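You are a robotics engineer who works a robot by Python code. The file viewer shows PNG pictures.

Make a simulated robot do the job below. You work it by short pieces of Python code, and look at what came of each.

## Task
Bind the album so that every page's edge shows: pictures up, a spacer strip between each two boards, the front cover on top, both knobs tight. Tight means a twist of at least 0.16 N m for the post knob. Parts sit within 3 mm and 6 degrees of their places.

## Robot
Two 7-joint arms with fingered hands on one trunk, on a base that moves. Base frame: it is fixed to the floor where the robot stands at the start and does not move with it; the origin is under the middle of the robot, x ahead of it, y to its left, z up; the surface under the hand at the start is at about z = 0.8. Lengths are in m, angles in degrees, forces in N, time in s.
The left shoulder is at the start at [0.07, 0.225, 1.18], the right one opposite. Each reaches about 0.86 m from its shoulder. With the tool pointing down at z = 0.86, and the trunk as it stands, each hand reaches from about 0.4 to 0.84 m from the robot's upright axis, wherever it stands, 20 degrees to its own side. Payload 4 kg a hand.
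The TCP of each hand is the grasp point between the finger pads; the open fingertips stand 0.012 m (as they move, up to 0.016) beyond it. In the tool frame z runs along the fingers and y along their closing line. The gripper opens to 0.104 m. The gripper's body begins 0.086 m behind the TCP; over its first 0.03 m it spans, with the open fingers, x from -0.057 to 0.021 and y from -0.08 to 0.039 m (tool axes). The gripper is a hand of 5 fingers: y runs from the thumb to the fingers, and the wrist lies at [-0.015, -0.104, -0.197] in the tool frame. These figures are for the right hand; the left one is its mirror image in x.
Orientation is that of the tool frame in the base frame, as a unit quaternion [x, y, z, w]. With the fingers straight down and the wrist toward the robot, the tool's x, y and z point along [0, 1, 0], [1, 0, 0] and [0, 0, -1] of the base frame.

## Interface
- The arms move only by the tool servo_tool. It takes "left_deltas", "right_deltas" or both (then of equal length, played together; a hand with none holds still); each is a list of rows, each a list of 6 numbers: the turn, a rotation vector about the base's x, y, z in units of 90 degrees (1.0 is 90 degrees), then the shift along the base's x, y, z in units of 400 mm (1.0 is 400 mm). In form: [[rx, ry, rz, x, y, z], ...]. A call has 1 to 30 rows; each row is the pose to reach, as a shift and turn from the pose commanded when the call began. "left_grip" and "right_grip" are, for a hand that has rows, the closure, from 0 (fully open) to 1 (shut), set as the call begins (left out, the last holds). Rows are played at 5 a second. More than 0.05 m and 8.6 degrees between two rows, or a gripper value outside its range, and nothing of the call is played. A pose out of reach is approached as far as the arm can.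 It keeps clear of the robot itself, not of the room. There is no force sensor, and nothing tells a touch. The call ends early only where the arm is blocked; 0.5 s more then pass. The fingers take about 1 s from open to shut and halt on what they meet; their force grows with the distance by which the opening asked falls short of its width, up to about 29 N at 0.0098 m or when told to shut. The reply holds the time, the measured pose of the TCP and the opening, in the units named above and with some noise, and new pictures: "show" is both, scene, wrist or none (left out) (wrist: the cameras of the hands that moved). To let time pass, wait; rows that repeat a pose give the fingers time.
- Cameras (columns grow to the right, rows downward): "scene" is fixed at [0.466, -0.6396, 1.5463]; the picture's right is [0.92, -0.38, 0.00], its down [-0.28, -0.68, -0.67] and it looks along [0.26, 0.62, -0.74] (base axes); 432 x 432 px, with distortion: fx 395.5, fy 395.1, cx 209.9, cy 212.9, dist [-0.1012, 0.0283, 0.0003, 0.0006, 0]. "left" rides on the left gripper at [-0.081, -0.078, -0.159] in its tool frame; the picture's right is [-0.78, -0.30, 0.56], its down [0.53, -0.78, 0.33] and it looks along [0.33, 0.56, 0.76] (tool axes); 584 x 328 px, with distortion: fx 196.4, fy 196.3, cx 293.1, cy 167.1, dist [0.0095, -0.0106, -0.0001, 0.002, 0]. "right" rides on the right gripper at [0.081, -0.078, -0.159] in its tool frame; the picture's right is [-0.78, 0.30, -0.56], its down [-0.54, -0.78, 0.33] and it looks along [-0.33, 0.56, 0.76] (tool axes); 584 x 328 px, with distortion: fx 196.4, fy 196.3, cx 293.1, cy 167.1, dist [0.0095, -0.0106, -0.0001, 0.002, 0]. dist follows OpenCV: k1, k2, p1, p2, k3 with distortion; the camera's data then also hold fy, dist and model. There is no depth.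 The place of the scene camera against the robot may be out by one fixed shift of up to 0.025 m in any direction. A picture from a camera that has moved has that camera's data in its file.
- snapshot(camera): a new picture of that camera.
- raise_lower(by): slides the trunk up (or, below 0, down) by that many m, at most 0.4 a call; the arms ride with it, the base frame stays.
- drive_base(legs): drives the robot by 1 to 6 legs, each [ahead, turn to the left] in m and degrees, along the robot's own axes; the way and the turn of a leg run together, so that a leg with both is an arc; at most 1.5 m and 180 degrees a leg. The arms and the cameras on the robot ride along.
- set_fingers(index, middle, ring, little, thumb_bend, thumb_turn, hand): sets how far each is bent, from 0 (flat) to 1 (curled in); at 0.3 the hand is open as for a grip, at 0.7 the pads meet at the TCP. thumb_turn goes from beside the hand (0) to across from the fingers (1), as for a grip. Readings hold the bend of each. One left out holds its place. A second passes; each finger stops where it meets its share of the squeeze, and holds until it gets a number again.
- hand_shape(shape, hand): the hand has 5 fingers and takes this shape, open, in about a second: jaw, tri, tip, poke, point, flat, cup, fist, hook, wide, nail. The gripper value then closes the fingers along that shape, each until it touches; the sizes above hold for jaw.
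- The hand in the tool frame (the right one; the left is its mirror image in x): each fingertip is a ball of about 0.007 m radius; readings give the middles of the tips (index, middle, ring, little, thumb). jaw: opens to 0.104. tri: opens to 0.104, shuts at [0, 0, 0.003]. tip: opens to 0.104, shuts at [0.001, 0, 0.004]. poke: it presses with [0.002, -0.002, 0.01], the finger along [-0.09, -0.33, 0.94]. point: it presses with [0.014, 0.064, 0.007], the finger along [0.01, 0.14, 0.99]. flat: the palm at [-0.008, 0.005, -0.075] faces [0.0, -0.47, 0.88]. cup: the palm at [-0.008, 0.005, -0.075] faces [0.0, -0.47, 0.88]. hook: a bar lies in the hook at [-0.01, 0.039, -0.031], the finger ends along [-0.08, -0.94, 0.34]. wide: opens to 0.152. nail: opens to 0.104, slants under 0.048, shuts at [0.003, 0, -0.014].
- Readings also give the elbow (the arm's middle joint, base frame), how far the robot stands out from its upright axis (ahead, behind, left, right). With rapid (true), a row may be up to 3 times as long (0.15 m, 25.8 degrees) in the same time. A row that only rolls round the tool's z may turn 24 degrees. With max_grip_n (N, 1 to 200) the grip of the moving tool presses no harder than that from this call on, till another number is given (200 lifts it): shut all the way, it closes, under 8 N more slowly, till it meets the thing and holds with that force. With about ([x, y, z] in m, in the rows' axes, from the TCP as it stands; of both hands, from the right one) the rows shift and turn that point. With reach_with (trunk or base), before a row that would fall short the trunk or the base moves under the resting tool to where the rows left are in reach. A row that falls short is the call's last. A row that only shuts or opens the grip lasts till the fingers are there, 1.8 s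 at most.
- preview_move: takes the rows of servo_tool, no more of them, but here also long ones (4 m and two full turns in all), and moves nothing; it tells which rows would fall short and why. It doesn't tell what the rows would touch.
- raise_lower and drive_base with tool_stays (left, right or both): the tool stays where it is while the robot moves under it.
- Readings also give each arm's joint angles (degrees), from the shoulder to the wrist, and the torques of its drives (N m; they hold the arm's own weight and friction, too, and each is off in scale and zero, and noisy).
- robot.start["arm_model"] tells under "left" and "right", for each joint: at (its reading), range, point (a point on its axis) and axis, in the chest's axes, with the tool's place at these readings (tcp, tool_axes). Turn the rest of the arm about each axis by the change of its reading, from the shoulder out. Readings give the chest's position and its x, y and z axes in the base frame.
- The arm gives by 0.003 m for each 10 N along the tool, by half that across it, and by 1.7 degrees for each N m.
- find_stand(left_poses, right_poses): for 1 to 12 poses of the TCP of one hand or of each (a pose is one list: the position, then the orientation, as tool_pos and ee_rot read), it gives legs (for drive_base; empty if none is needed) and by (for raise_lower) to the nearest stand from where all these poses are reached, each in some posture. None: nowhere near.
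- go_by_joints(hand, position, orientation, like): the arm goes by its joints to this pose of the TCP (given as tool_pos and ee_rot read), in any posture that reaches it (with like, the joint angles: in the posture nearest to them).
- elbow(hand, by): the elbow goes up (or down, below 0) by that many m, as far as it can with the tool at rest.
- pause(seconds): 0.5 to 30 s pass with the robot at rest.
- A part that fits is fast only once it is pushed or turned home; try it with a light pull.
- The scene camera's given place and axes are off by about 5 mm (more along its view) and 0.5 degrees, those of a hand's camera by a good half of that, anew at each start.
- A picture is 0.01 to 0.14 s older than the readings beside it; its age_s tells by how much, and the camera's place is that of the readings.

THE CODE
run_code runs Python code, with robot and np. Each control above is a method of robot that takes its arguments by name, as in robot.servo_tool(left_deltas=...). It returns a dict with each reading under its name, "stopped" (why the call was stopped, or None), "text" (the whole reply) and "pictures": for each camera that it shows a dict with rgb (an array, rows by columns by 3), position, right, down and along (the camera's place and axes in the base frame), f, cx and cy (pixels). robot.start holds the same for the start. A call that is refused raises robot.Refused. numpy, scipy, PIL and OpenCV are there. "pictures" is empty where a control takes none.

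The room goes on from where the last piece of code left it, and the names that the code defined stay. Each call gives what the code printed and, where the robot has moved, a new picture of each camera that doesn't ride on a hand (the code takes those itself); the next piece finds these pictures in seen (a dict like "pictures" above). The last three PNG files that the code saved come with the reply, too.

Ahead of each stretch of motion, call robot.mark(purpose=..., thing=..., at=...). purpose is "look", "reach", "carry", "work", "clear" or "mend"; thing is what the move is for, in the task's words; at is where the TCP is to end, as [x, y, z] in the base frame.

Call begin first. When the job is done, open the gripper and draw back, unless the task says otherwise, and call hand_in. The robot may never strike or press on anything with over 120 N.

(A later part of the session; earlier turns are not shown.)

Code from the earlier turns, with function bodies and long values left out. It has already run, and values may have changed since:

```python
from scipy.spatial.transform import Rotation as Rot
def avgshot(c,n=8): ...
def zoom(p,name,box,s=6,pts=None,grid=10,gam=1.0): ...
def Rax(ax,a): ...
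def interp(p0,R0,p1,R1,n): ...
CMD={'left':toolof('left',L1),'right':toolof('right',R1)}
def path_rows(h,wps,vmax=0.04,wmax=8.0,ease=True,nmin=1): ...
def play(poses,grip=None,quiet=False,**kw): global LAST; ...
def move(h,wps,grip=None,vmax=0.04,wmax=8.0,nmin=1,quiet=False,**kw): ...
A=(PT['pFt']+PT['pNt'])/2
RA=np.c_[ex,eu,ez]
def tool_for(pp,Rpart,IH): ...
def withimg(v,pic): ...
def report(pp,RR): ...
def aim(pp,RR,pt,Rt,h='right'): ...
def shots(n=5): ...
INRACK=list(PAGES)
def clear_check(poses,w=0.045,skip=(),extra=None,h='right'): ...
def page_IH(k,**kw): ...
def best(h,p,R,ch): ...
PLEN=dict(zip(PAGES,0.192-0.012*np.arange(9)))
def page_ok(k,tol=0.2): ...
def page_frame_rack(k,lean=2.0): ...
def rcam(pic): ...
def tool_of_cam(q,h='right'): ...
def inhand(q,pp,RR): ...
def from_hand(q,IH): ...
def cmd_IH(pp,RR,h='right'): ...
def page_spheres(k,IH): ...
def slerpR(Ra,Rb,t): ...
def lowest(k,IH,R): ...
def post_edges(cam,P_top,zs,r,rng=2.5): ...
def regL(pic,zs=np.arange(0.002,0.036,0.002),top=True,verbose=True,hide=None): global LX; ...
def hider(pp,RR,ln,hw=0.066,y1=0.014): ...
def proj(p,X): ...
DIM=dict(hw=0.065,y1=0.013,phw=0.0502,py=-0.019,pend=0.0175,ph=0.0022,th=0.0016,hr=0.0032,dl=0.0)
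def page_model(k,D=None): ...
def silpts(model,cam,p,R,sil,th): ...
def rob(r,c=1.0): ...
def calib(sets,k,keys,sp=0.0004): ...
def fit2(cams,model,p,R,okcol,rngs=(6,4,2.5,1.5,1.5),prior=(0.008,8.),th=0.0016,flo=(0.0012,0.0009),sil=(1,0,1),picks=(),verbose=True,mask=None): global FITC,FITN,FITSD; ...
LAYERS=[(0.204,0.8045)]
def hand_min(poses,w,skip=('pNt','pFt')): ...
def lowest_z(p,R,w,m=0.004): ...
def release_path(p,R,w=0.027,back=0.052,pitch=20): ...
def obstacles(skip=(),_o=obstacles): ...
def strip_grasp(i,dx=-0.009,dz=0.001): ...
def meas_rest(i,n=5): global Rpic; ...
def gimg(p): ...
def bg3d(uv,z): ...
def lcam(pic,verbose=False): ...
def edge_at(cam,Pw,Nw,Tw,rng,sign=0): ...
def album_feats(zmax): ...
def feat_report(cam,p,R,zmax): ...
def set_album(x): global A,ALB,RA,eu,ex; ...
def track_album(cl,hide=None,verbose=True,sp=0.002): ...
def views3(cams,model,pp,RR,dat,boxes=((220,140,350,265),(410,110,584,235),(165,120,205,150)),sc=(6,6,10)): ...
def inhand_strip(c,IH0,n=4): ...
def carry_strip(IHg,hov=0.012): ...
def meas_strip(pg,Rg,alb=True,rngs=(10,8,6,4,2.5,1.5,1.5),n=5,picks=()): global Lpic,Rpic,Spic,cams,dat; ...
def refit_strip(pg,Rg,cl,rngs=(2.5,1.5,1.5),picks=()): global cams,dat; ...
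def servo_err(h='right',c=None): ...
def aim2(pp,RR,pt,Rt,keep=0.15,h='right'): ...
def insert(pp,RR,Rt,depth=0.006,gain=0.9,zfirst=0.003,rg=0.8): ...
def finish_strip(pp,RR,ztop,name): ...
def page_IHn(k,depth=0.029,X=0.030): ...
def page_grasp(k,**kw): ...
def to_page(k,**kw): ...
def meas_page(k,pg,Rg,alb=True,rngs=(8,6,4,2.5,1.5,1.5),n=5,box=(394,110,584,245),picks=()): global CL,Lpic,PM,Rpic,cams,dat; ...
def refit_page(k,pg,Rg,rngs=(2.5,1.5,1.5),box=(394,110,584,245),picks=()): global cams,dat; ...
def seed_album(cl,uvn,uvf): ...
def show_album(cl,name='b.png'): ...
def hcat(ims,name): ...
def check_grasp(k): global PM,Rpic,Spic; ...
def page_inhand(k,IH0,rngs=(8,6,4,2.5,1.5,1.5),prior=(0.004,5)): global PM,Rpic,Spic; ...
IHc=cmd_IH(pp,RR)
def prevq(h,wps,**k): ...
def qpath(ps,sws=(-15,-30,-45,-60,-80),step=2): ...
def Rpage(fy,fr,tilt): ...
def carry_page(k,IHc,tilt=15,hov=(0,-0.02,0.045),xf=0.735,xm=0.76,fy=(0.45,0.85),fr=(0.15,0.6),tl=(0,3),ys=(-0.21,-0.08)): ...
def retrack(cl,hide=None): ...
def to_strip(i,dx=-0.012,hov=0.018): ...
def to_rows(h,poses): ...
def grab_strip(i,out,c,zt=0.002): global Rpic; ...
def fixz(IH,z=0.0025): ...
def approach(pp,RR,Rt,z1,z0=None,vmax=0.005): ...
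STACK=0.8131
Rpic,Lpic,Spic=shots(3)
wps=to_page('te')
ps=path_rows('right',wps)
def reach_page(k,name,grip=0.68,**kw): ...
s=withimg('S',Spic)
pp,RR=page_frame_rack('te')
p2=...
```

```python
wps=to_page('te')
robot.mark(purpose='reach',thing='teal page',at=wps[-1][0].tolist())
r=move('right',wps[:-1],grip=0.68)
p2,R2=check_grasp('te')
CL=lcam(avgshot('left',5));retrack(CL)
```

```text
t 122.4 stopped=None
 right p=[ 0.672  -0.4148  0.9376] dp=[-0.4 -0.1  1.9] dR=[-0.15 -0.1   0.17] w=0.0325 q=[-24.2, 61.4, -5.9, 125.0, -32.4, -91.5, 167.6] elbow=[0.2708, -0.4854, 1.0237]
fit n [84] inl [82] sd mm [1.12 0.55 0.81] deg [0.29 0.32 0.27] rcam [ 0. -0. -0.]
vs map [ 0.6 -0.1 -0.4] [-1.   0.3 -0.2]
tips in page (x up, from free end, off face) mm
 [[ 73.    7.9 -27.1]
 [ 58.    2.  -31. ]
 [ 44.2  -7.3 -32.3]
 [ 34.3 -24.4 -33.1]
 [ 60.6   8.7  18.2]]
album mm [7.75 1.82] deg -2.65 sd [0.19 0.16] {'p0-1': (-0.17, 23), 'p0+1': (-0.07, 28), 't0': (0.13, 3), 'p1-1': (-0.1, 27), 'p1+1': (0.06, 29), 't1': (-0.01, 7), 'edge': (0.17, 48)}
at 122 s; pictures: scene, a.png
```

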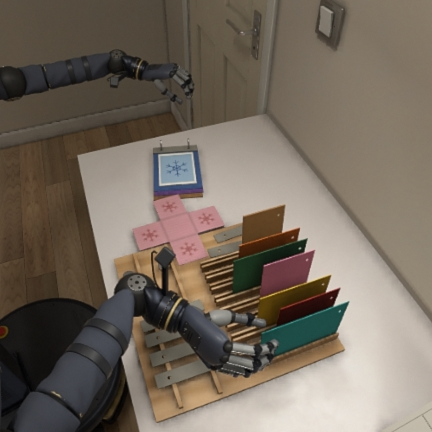

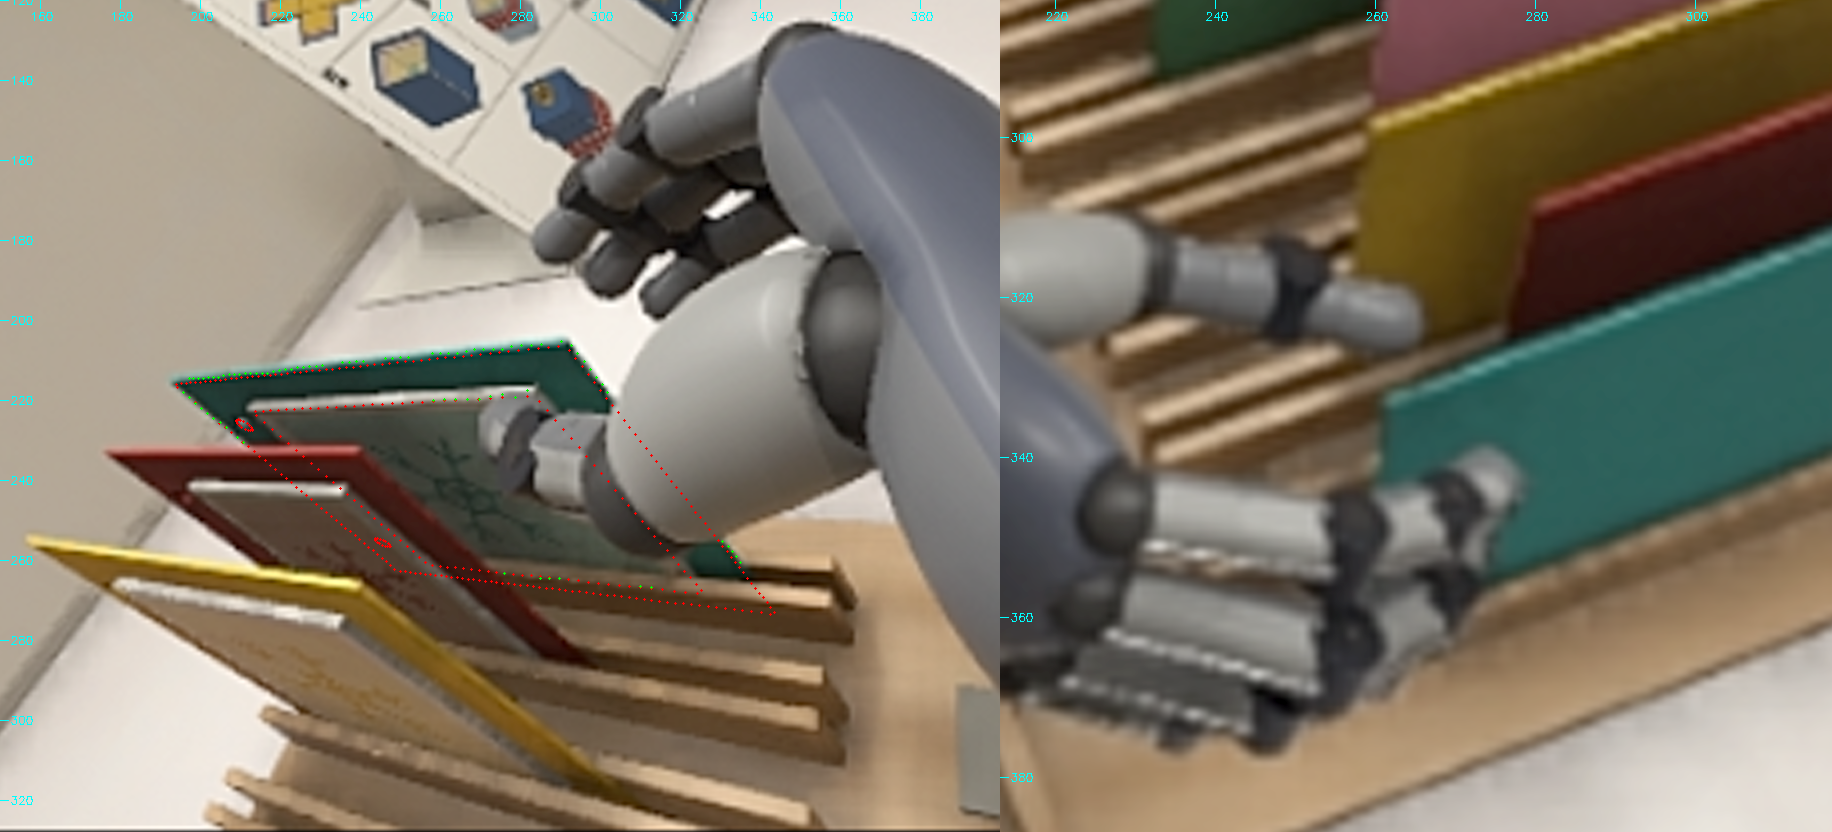

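```python
print(prevq('right',wps[-1:]))
r=move('right',wps[-1:],vmax=0.02)
p2,R2=check_grasp('te')
def close_page(k,name,**kw):
    robot.mark(purpose='carry',thing=name,at=tool_for(A,RA,page_IHn(k,**kw))[0].tolist())
    r=play({'right':[CMD['right']]},{'right':1.0},max_grip_n=20);print(r['right_fingertips'])
    pp,RR,IH=page_inhand(k,page_IHn(k,**kw));vs_rack(k,pp,RR);return pp,RR,IH
def vs_rack(k,pp,RR): print('vs rack',((pp-page_frame_rack(k)[0])*1000).round(1),np.degrees(Rot.from_matrix(RR@page_frame_rack(k)[1].T).as_rotvec()).round(1))
def lift_page(k,IH):
    global IHc,wps
    p,R=CMD['right'];r=move('right',[(p+[0,0,0.035],R)],vmax=0.012);print(r['right_fingertips'])
    pp,RR,IH=page_inhand(k,IH);vs_rack(k,pp,RR)
    IHc=cmd_IH(pp,RR)
    if k in INRACK: INRACK.remove(k)
    wps=carry_page(k,IHc);ps=path_rows('right',wps)
    clear_check(ps,0.002);clear_check(ps,0,extra=page_spheres(k,IHc));print(prevq('right',wps))
    return pp,RR,IH
if np.linalg.norm(p2-page_frame_rack('te')[0])<0.004: pp,RR,IH=close_page('te','teal page')
```

```text
(True, 2, 'every row is in reach')
t 123.7 stopped=None
 right p=[ 0.6956 -0.4142  0.9037] dp=[-0.1  1.4  1.1] dR=[0.02 0.14 0.11] w=0.0325 q=[-18.7, 47.6, -4.5, 116.6, -40.4, -81.3, 160.3] elbow=[0.2565, -0.4382, 0.9614]
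fit n [86] inl [78] sd mm [1.44 0.65 0.64] deg [0.63 0.34 0.4 ] rcam [-0. -0. -0.]
vs map [ 0.6 -0.2 -1. ] [-0.2 -0.  -0. ]
tips in page (x up, from free end, off face) mm
 [[ 39.3  31.1 -23.8]
 [ 24.4  25.  -27.9]
 [ 10.7  15.6 -29.3]
 [  1.   -1.6 -30.2]
 [ 26.3  31.9  21.3]]
t 125.4 stopped=None
 right p=[ 0.6959 -0.4144  0.9034] dp=[0.2 1.2 0.8] dR=[-0.13  0.06  0.15] w=0.0001 q=[-18.7, 47.7, -4.5, 116.5, -40.4, -81.3, 160.4] elbow=[0.2583, -0.4406, 0.9617]
[[0.0065, 0.0044, 0.0036], [-0.0102, 0.0028, 0.0039], [-0.0278, 0.0023, 0.0013], [-0.0423, 0.0031, -0.0123], [0.0014, -0.0085, 0.0027]]
fit n [75, 125] inl [71, 104] sd mm [0.73 0.41 0.55] deg [0.34 0.23 0.25] rcam [-0.1 -0.  -0. ]
in hand vs guess: grip pt mm [-0.1 -0.7  0.9] rot(page axes) [-0.3  2.1 -0.2]
vs rack [ 0.4  1.9 -1. ] [ 2.  -0.2 -0.1]
at 125 s; pictures: scene, a.png
```

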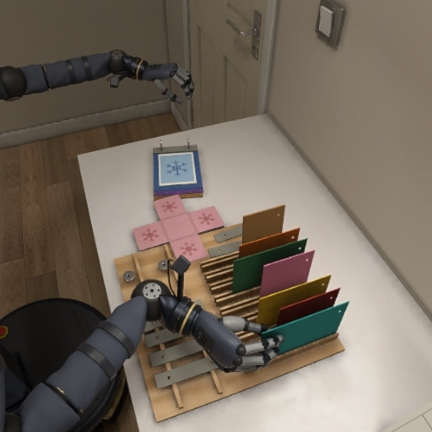

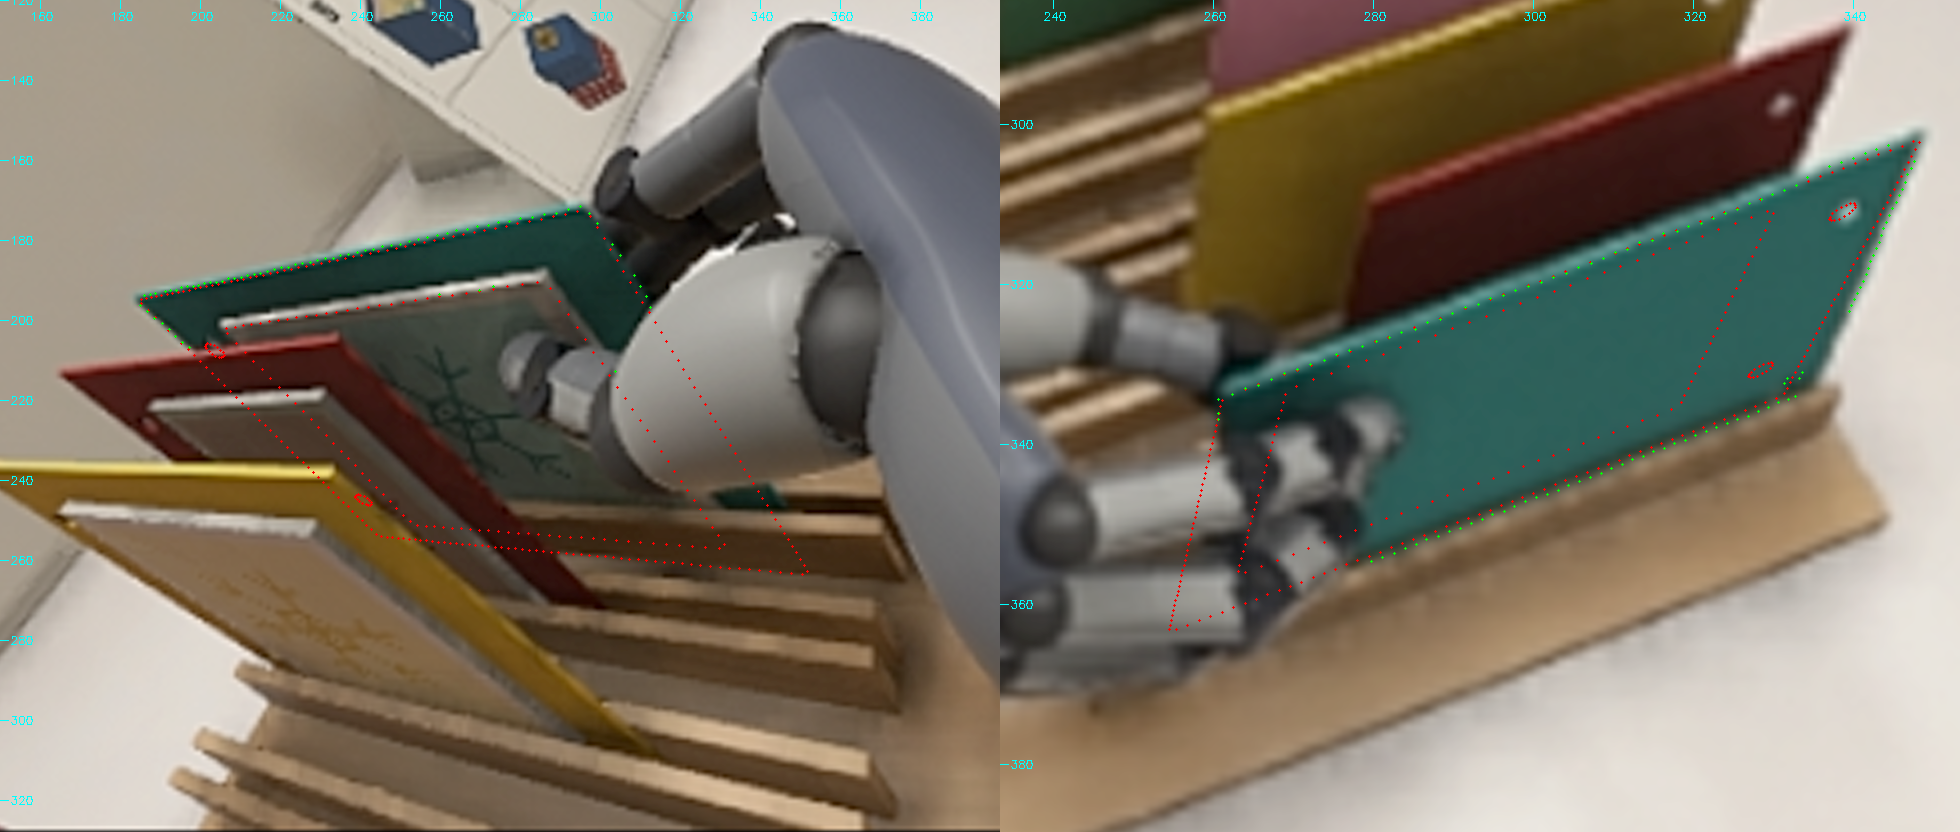

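```python
pp,RR,IH=lift_page('te',IH)
```

```text
t 126.6 stopped=None
 right p=[ 0.6968 -0.4139  0.938 ] dp=[1.1 1.7 0.4] dR=[0.03 0.05 0.12] w=0.0001 q=[-18.9, 43.2, 3.3, 121.6, -38.7, -79.5, 150.2] elbow=[0.2469, -0.4258, 0.9463]
[[0.0045, 0.0051, 0.0051], [-0.0115, 0.0019, 0.0045], [-0.0272, -0.001, 0.0001], [-0.0422, 0.0017, -0.0116], [0.0012, -0.0093, 0.0024]]
fit n [166, 130] inl [158, 111] sd mm [0.55 0.33 0.51] deg [0.19 0.17 0.15] rcam [ 0.1  0.1 -0.2]
in hand vs guess: grip pt mm [0.1 2.  0.9] rot(page axes) [-2.6  3.9  2.2]
vs rack [ 0.3 -2.9 30.3] [ 6.1  1.8 -2.8]
clear {'ye': (0.034, 0), 're': (0.019, 0), 'cov': (0.038, 14)}
clear {'gr': (0.022, 6), 'ye': (0.023, 4), 'or': (0.021, 6), 're': (0.018, 0), 'pi': (0.022, 5), 'cov': (0.023, 8), 'slots': (0.024, 0)}
(True, 21, 'every row is in reach')
at 127 s; pictures: scene, a.png
```

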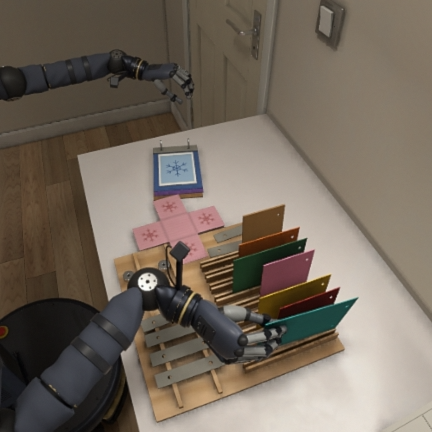

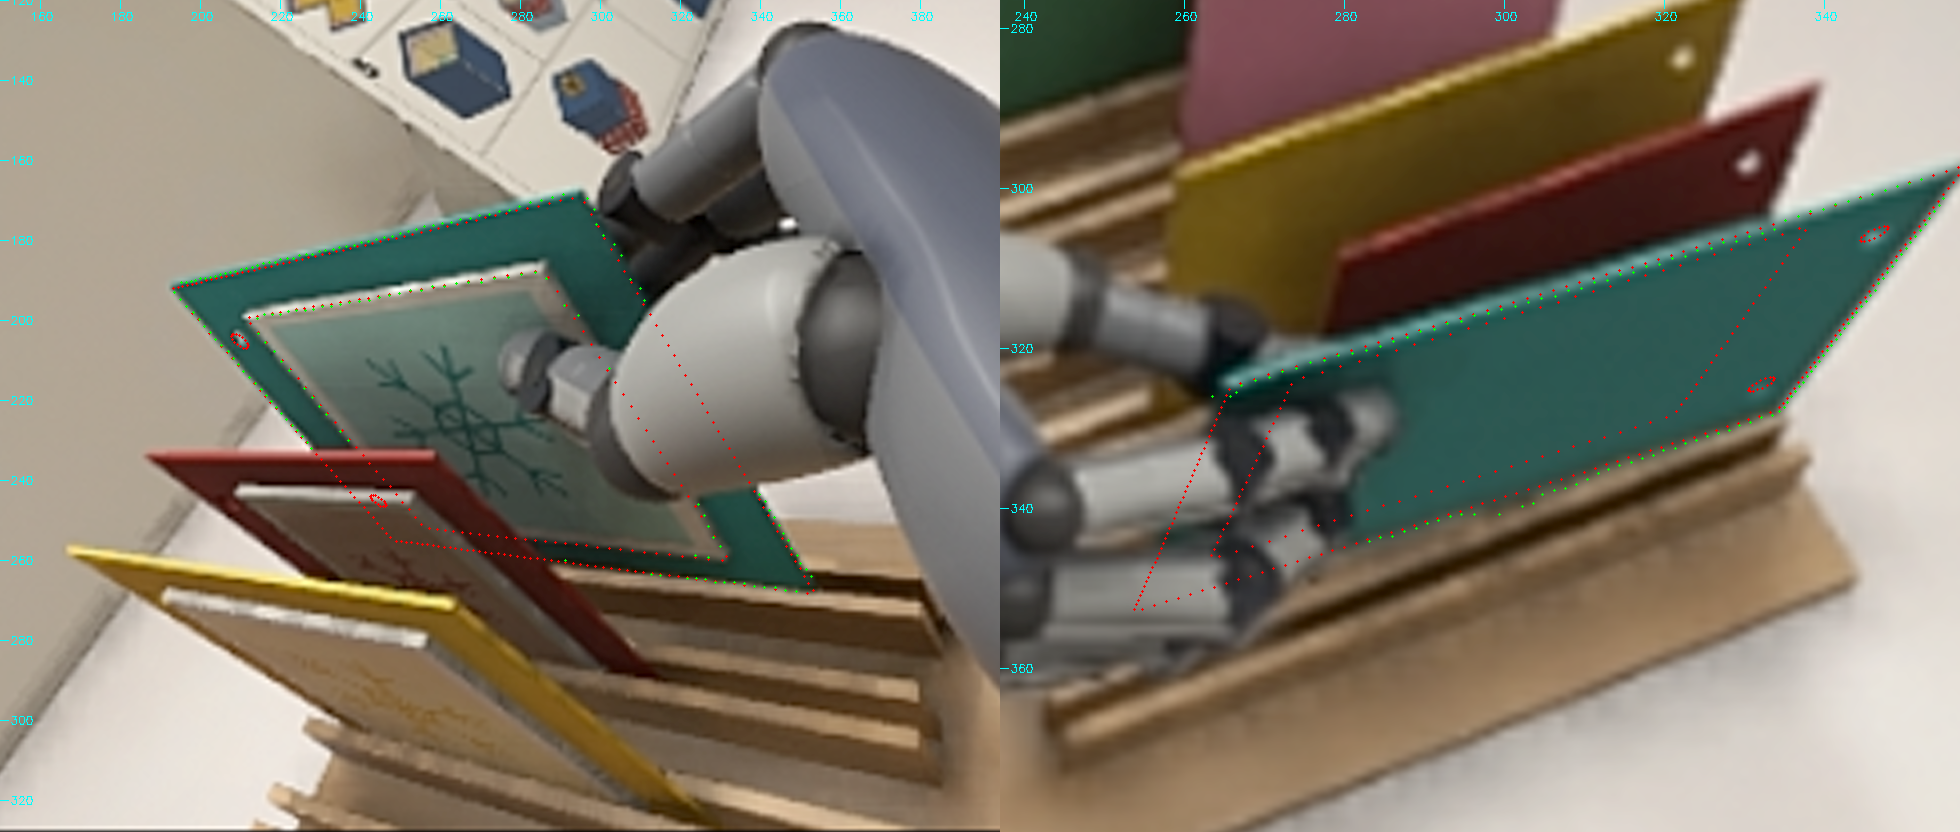

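```python
r=move('right',wps)
p,R=CMD['right'];pg,Rg=p+R@IHc[0],R@IHc[1]
pp,RR=meas_page('te',pg,Rg,rngs=(12,10,8,6,4,2.5,1.5,1.5),box=(394,60,584,245));print(r['right_fingertips'])
```

```text
t 131.4 stopped=None
 right p=[0.7243 0.0975 0.9247] dp=[-0.1  1.   1.2] dR=[ 0.14 -0.2   0.28] w=0.0001 q=[40.6, 19.0, -30.0, 94.0, 55.3, -91.4, 133.8] elbow=[0.4929, -0.2438, 0.9524]
album mm [7.87 1.77] deg -2.64 sd [0.19 0.16] {'p0-1': (-0.44, 25), 'p0+1': (-0.52, 25), 'p1-1': (0.01, 24), 'p1+1': (0.18, 29), 't1': (0.04, 7), 'edge': (0.15, 48)}
fit n [196, 176] inl [178, 149] sd mm [0.23 0.44 0.25] deg [0.1 0.1 0.1] rcam [-0.7 -0.6  0.1]
near hole [  5.36 -20.04  35.76] far hole [  4.78 -20.08  45.34] rot deg (about ex,u,z) [-15.34  -6.83  -0.94]
[[0.008, 0.0038, 0.0034], [-0.0095, 0.003, 0.0041], [-0.0283, 0.0007, 0.0003], [-0.0422, 0.0017, -0.0116], [0.0012, -0.0093, 0.0024]]
at 131 s; pictures: scene, a.png
```

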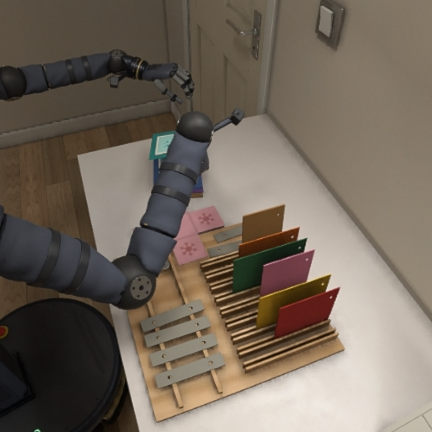

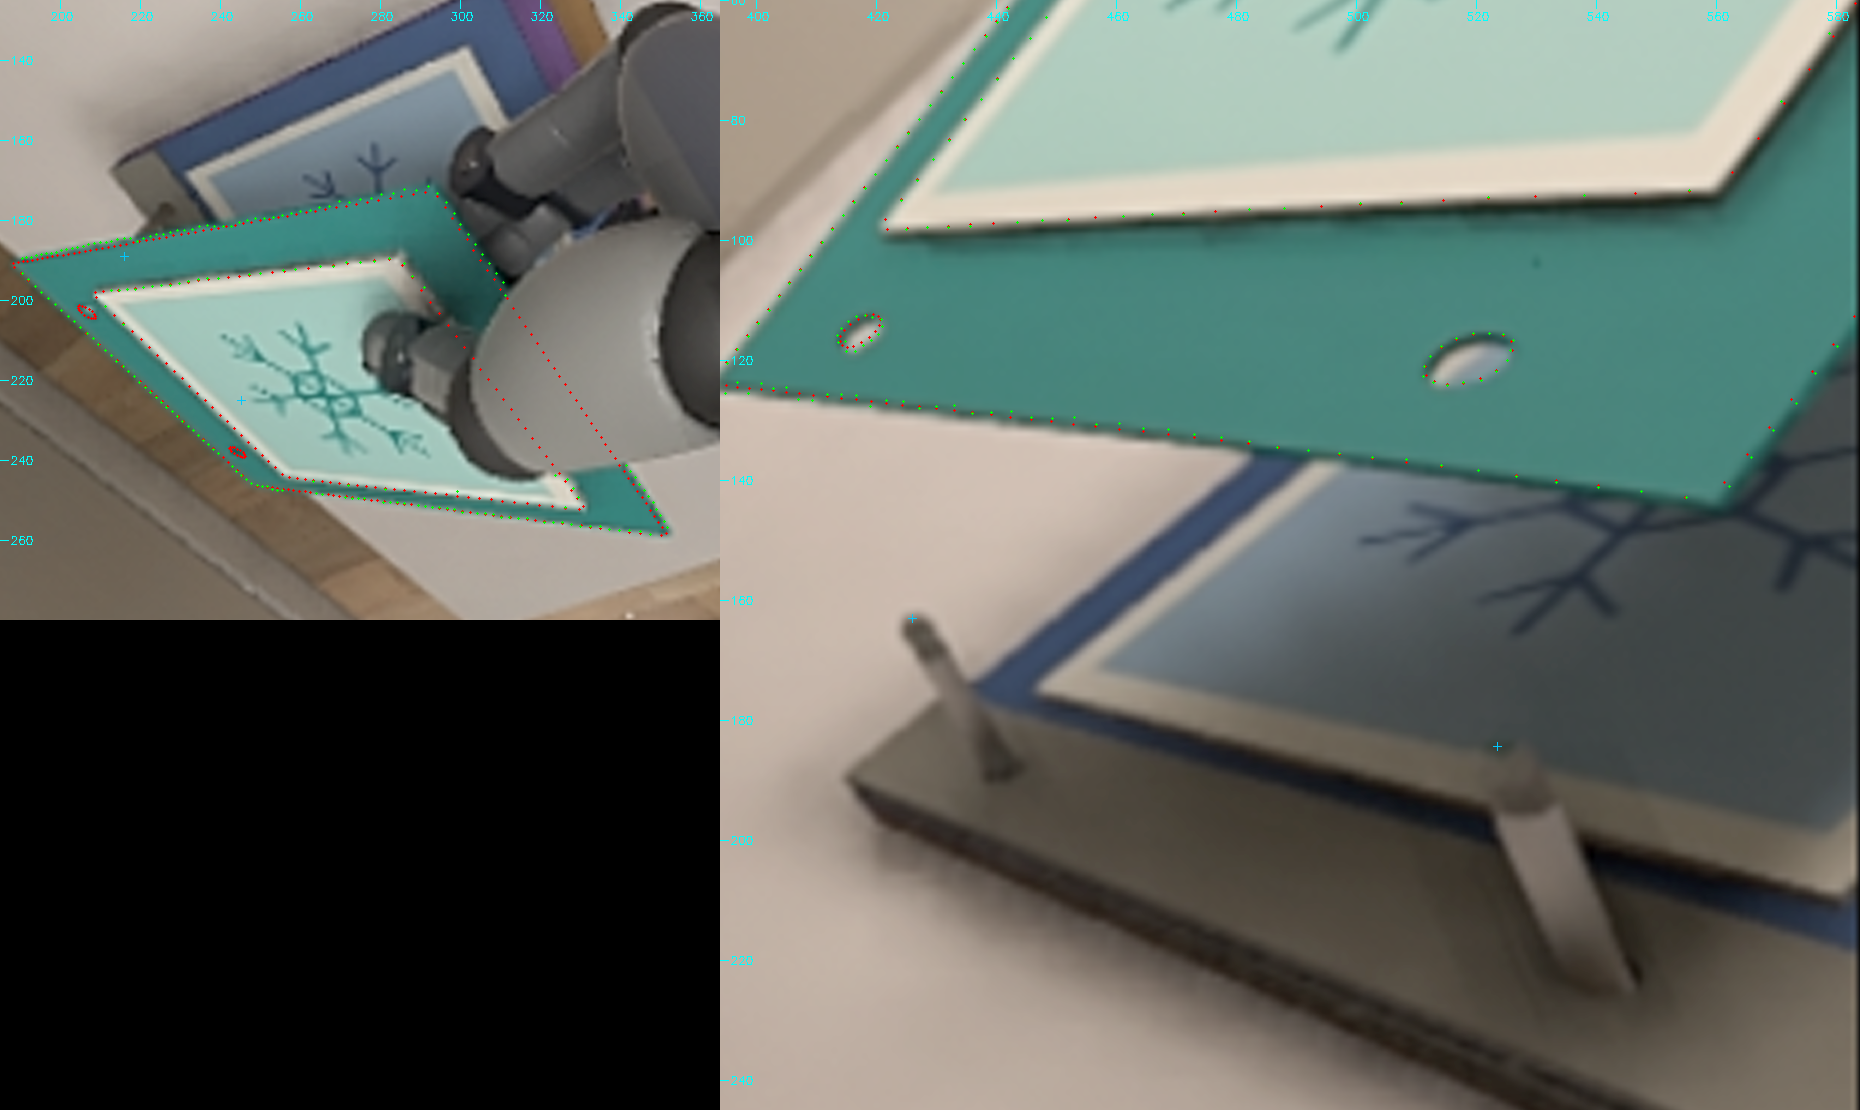

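```python
Rt=RA@Rax([1,0,0],-11)
r=approach(pp,RR,Rt,0.005,0.014);print(r['right_fingertips'])
pp,RR=meas_page('te',A+[0,0,0.005],Rt,alb=False)
```

```text
t 132.7 stopped=None
 right p=[0.7289 0.1146 0.8763] dp=[0.2 0.6 1.1] dR=[0.02 0.03 0.21] w=0.0001 q=[37.0, 15.8, -28.5, 84.7, 58.5, -84.6, 127.6] elbow=[0.4786, -0.2263, 0.9348]
[[0.0056, 0.0051, 0.0034], [-0.0104, 0.0014, 0.004], [-0.0267, -0.0006, -0.0005], [-0.0422, 0.0017, -0.0116], [0.0011, -0.0084, 0.0027]]
fit n [205, 194] inl [191, 168] sd mm [0.21 0.35 0.3 ] deg [0.09 0.1  0.08] rcam [-0.8  0.4 -0.1]
near hole [-2.35 -0.06  6.04] far hole [-2.46  0.04  1.91] rot deg (about ex,u,z) [-12.44   2.94   0.39]
at 133 s; pictures: scene, a.png
```

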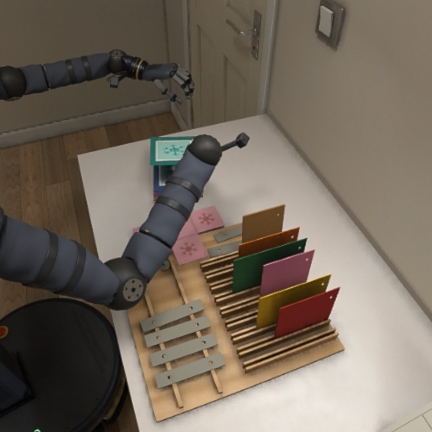

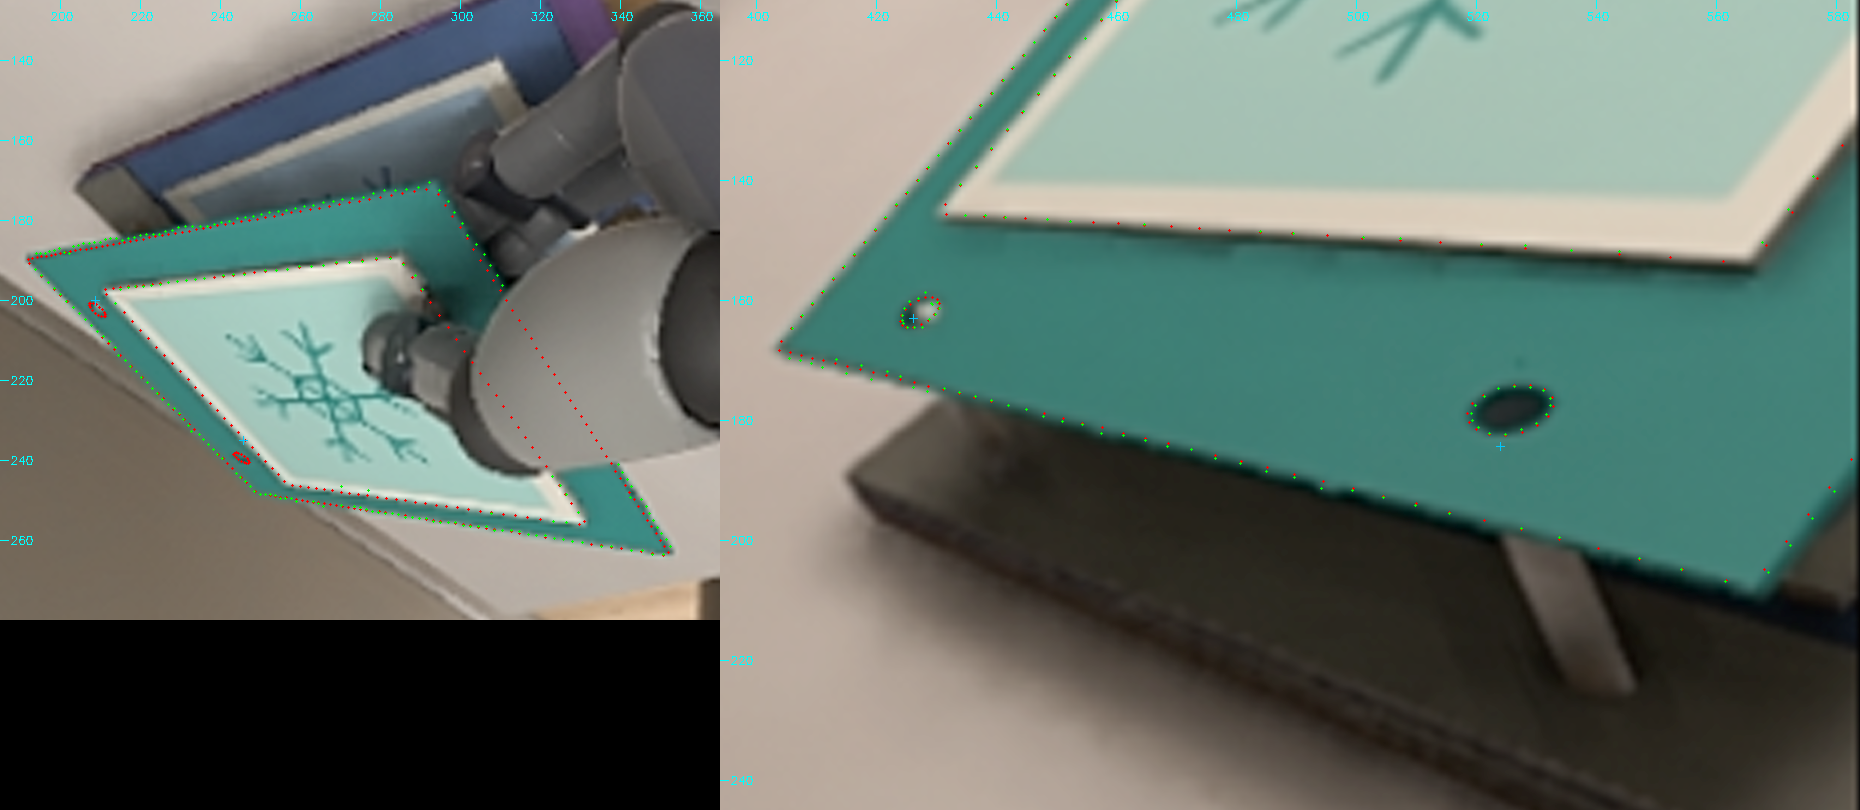

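```python
Rt=RA@Rax([1,0,0],-12)@Rax([0,1,0],0.8);pt=A+[0,0,0.0038]
r=play({'right':[aim(pp,RR,pt,Rt)]});print(r['right_fingertips'])
pp,RR=meas_page('te',pt,Rt,alb=True)
```

```text
t 133.5 stopped=None
 right p=[0.7298 0.1141 0.8766] dp=[0.2 0.7 1.4] dR=[-0.18  0.18 -0.1 ] w=0.0001 q=[36.3, 16.1, -28.8, 86.3, 56.8, -83.4, 127.9] elbow=[0.4765, -0.2322, 0.9314]
[[0.0056, 0.0051, 0.0034], [-0.0104, 0.0014, 0.004], [-0.0267, -0.0006, -0.0005], [-0.0422, 0.0017, -0.0116], [0.0011, -0.0084, 0.0027]]
album mm [7.73 1.37] deg -2.98 sd [0.21 0.16] {'p0-1': (-1.02, 7), 'p0+1': (-0.2, 3), 'p1-1': (0.9, 2), 'edge': (-0.01, 46)}
fit n [198, 198] inl [187, 180] sd mm [0.2  0.33 0.3 ] deg [0.09 0.1  0.08] rcam [-1.   0.2 -0.2]
near hole [ 0.33 -0.37 -0.03] far hole [ 0.33 -0.26 -0.62] rot deg (about ex,u,z) [-13.79   0.41   0.13]
at 133 s; pictures: scene, a.png
```

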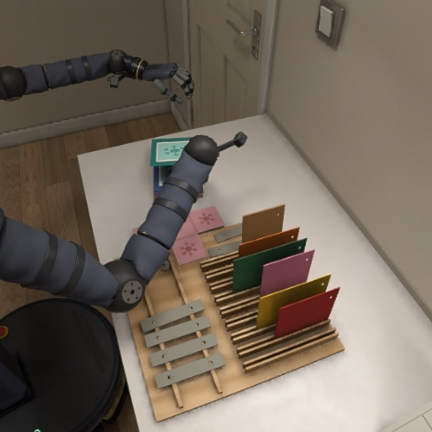

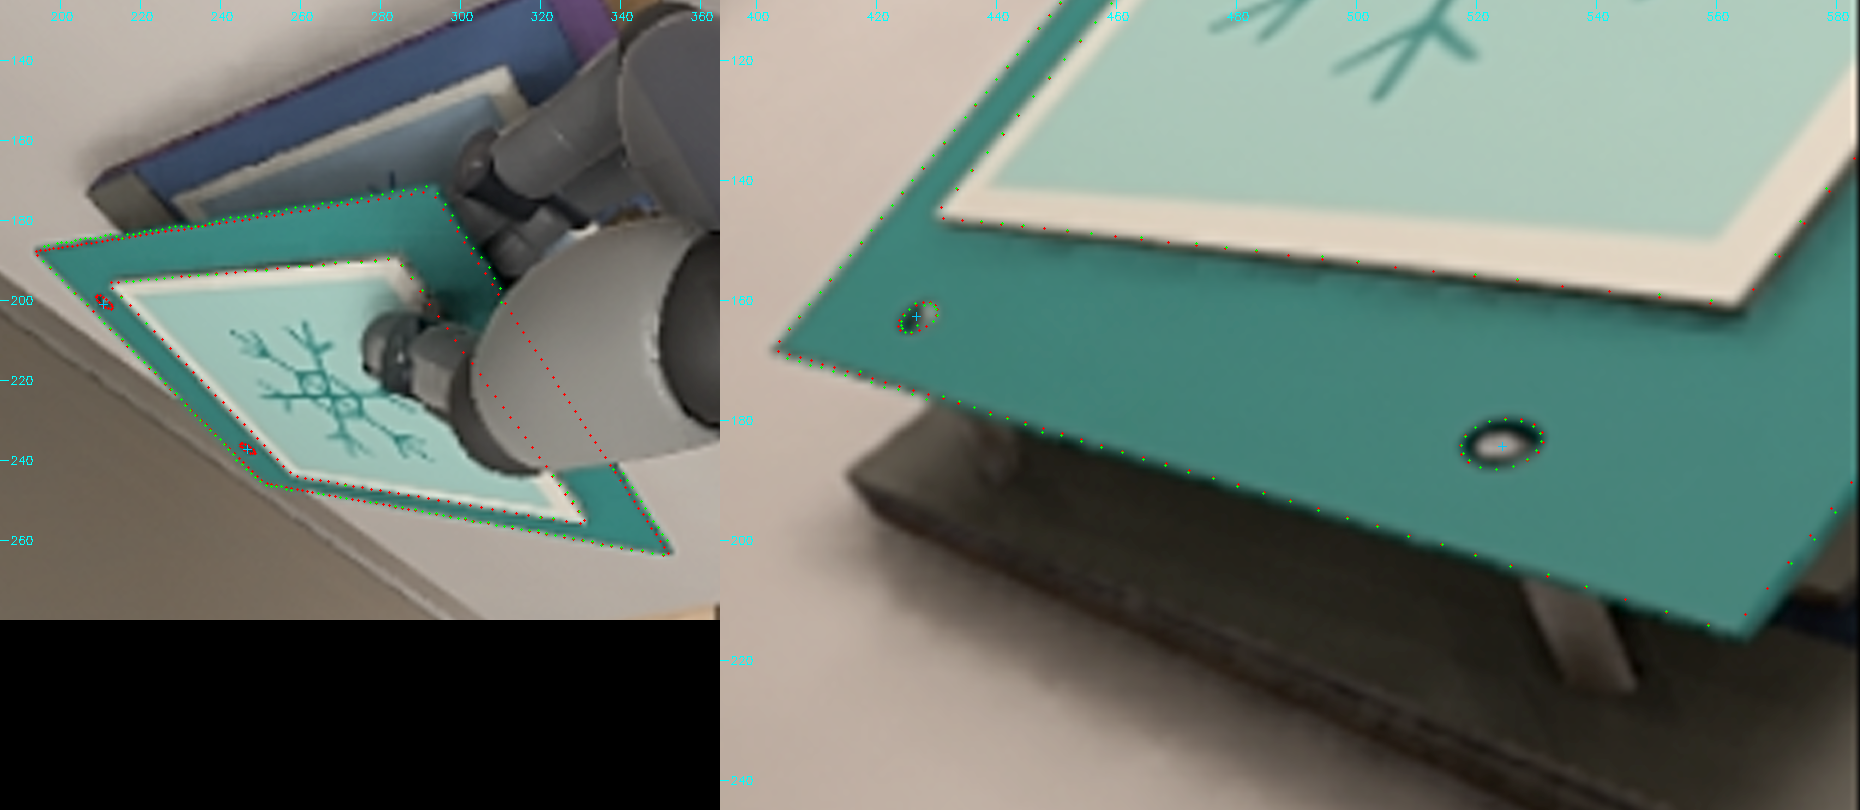

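```python
def lower_page(k,pp,RR,tl=18,first=0.008):
    global pt,Rt
    for t in np.arange(tl,27,1.):
        Rt=RA@Rax([1,0,0],-t);pt=np.r_[(pp+(A-pp)*0.5)[:2],STACK+0.0016+0.013*np.sin(np.radians(t))+0.0012];tgt=aim(pp,RR,pt,Rt)
        hm=hand_min([tgt],0.027)
        if hm[0]>0.004: break
    print('tilt',t,hm)
    p,R=CMD['right'];w=[(p-[0,0,first],R)] if first else []
    r=move('right',w+[tgt],vmax=0.007,wmax=3);print(r['right_fingertips'])
    return meas_page(k,pt,Rt,alb=False,rngs=(12,10,8,6,4,2.5,1.5,1.5),box=(394,130,584,265))
pp,RR=lower_page('te',pp,RR)
```

```text
tilt 19.0 (0.0067189689332680744, 'layer2', 6, 0)
t 134.5 stopped=None
 right p=[0.7309 0.1162 0.8604] dp=[ 0.9 -0.4  0.9] dR=[ 0.04 -0.25  0.07] w=0.0001 q=[38.1, 15.1, -31.4, 83.7, 54.0, -85.2, 129.0] elbow=[0.4806, -0.2238, 0.9398]
[[0.0056, 0.0051, 0.0034], [-0.0104, 0.0014, 0.004], [-0.0267, -0.0006, -0.0005], [-0.0422, 0.0017, -0.0116], [0.0011, -0.0084, 0.0027]]
fit n [198, 187] inl [192, 182] sd mm [0.18 0.29 0.32] deg [0.1  0.11 0.07] rcam [-1.   0.3  0.1]
near hole [  0.2    0.43 -26.07] far hole [  0.2    0.65 -25.94] rot deg (about ex,u,z) [-17.97  -0.12   0.14]
at 135 s; pictures: scene, a.png
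```

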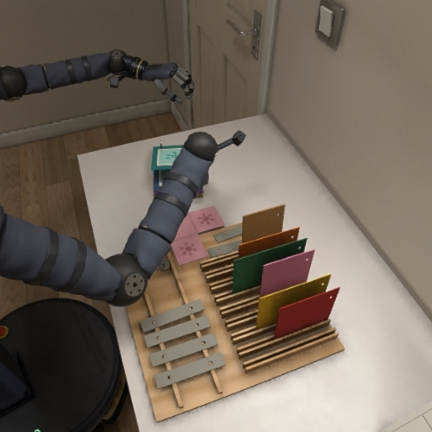

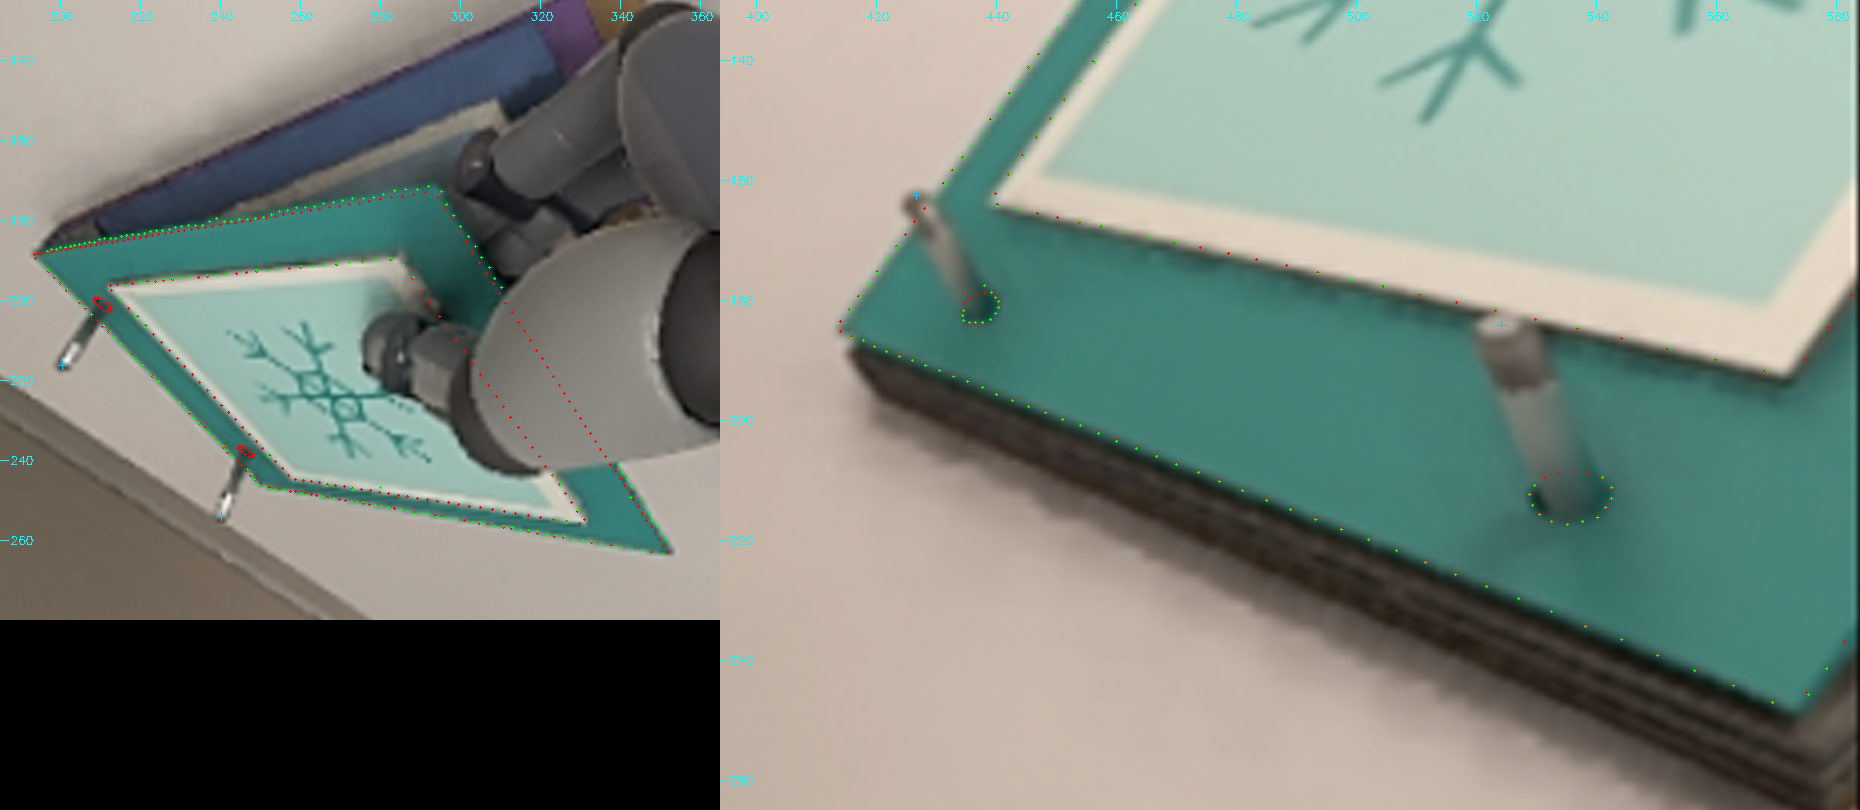

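```python
def release_page(k,name):
    global Rpic,Lpic,Spic,CL,STACK
    rp=release_path(*CMD['right']);ps=path_rows('right',rp,vmax=0.01,wmax=4);ok=prevq('right',rp);print(len(ps),hand_min(ps,0.027),ok)
    if not ok[0]: return
    robot.mark(purpose='clear',thing=name,at=rp[-1][0].tolist())
    r=play({'right':[CMD['right']]*2+ps},{'right':0.74})
    Rpic,Lpic,Spic=shots(4);CL=lcam(Lpic)
    hcat([zoom(Rpic,None,(150,100,400,300),4,gam=.8,grid=20),zoom(Lpic,None,(394,100,584,265),5,gam=.8,grid=20)],'a.png')
    LAYERS.append((PLEN[k],LAYERS[-1][1]+0.004));STACK+=0.0017;retrack(CL)
release_page('te','teal page')
wps=to_strip(4);ps=path_rows('right',wps);print(prevq('right',wps));clear_check(ps,0.028)
```

```text
8 (0.004297015696944526, 'layer2', 5, 2) (True, 4, 'every row is in reach')
t 137.9 stopped=None
 right p=[0.7162 0.0661 0.8444] dp=[ 1.7 -0.9  1.4] dR=[ 0.16 -0.11 -0.28] w=0.0266 q=[43.9, 17.6, -38.2, 83.2, 51.3, -101.0, 136.4] elbow=[0.5061, -0.2304, 0.9607]
album mm [7.76 1.34] deg -2.69 sd [0.2  0.16] {'p0-1': (-0.34, 19), 'p0+1': (-0.21, 22), 't0': (-0.18, 7), 'p1-1': (-0.03, 23), 'p1+1': (0.01, 26), 't1': (-0.06, 7), 'edge': (0.09, 48)}
(True, 24, 'every row is in reach')
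clear {'strips': (0.004, 23), 'table': (0.026, 0), 'card1': (0.023, 0), 'card2': (0.016, 0), 'layer0': (0.024, 0), 'layer1': (0.022, 0), 'layer2': (0.024, 0), 'layer3': (0.03, 0)}
at 138 s; pictures: scene, a.png
```

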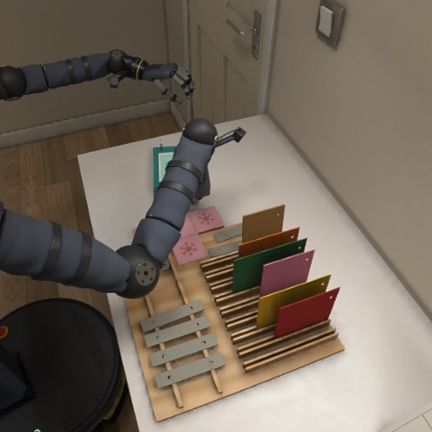

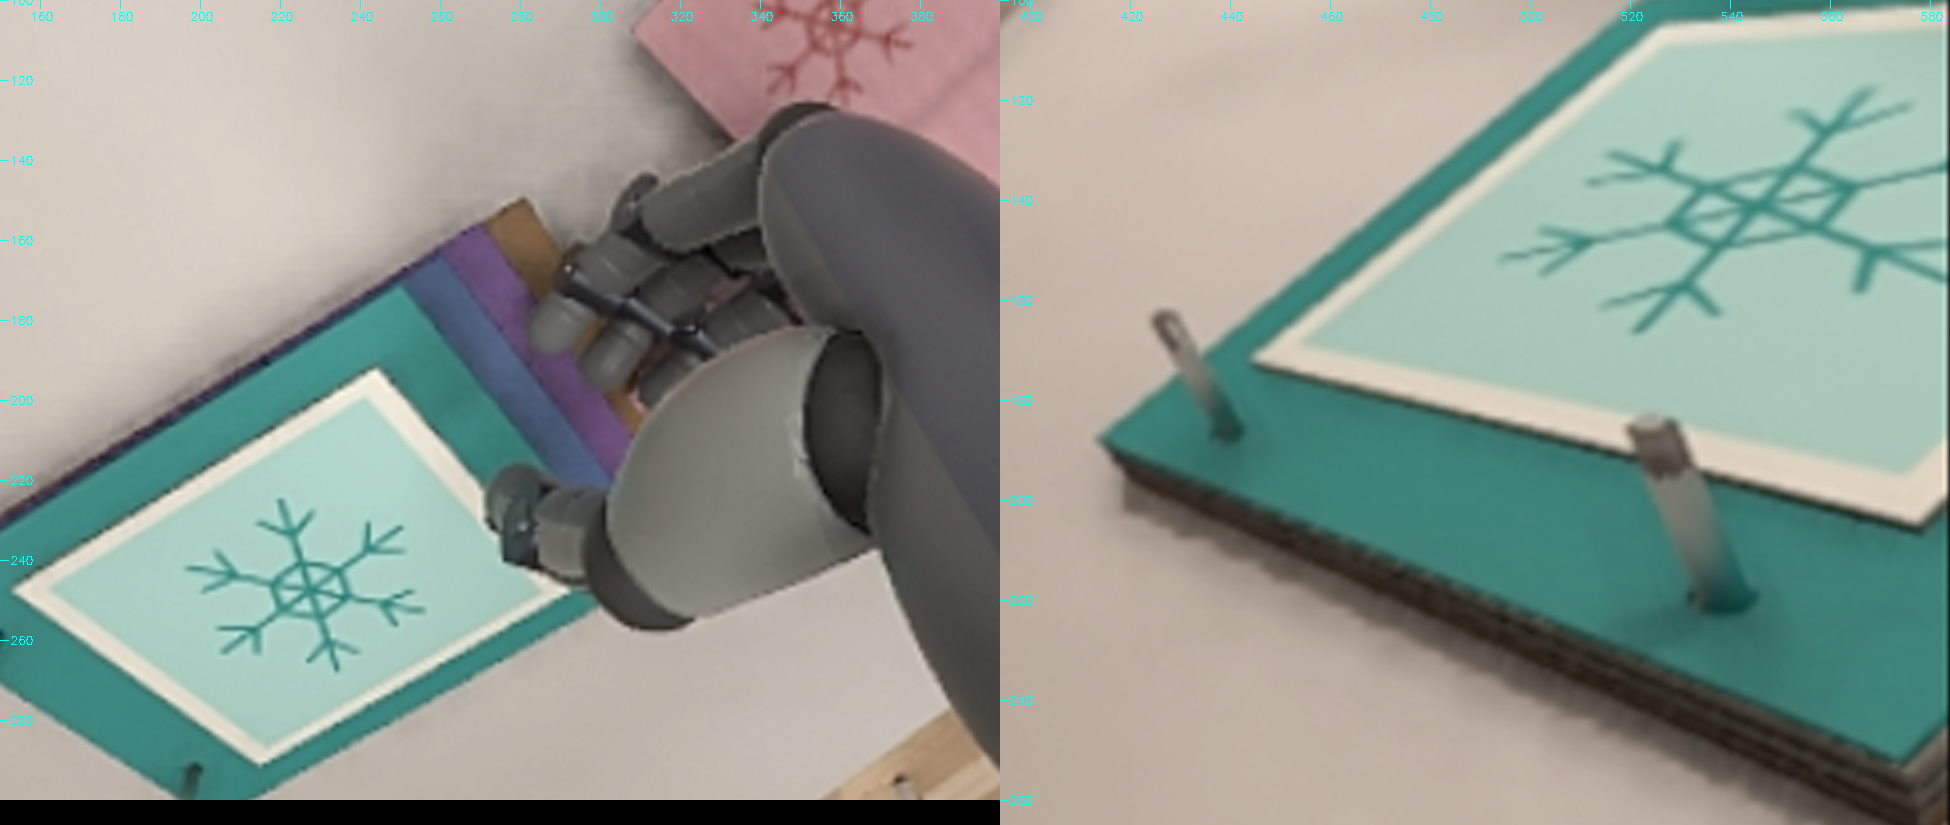

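```python
def seat(k):
    pp,RR,d=fit2([rcam(Rpic),CL],page_model(k),np.r_[A[:2],STACK],RA,page_ok(k),rngs=(4,2.5,1.5,1.5),prior=(0.002,1.5),th=DIM['th'],flo=(0.001,0.0007));report(pp,RR);print('top',pp[2].round(4),'STACK',round(STACK,4))
seat('te')
robot.mark(purpose='reach',thing='spacer strip 4',at=strip_grasp(4,dx=-0.012)[0].tolist())
r=move('right',wps,grip=0.74)
out,c=meas_rest(4)
```

```text
fit n [256, 187] inl [254, 179] sd mm [0.18 0.29 0.33] deg [0.09 0.11 0.07] rcam [-0.2  1.1 -0.6]
near hole [ -0.01   0.44 -32.89] far hole [ -0.01   1.12 -32.75] rot deg (about ex,u,z) [ 0.07 -0.1   0.49]
top 0.8148 STACK 0.8148
t 143.2 stopped=None
 right p=[ 0.5466 -0.2602  0.8408] dp=[ 2.9 -1.7  1.8] dR=[ 0.11 -0.    0.09] w=0.0266 q=[38.8, 93.8, -69.0, 116.0, 120.6, -44.4, -76.7] elbow=[0.3284, -0.5149, 1.1849]
4 inl [10] vs map [ 1.  -0.3  0. ] in tool [-11.3   1.2  19.2] yaw 0.2
5 inl [139] vs map [-0.6 -0.7  0. ] in tool [ -9.8 -38.6  19. ] yaw 0.3
tool - cmd [ 1.6 -1.7  0.2]
at 143 s; pictures: scene, a.png
```

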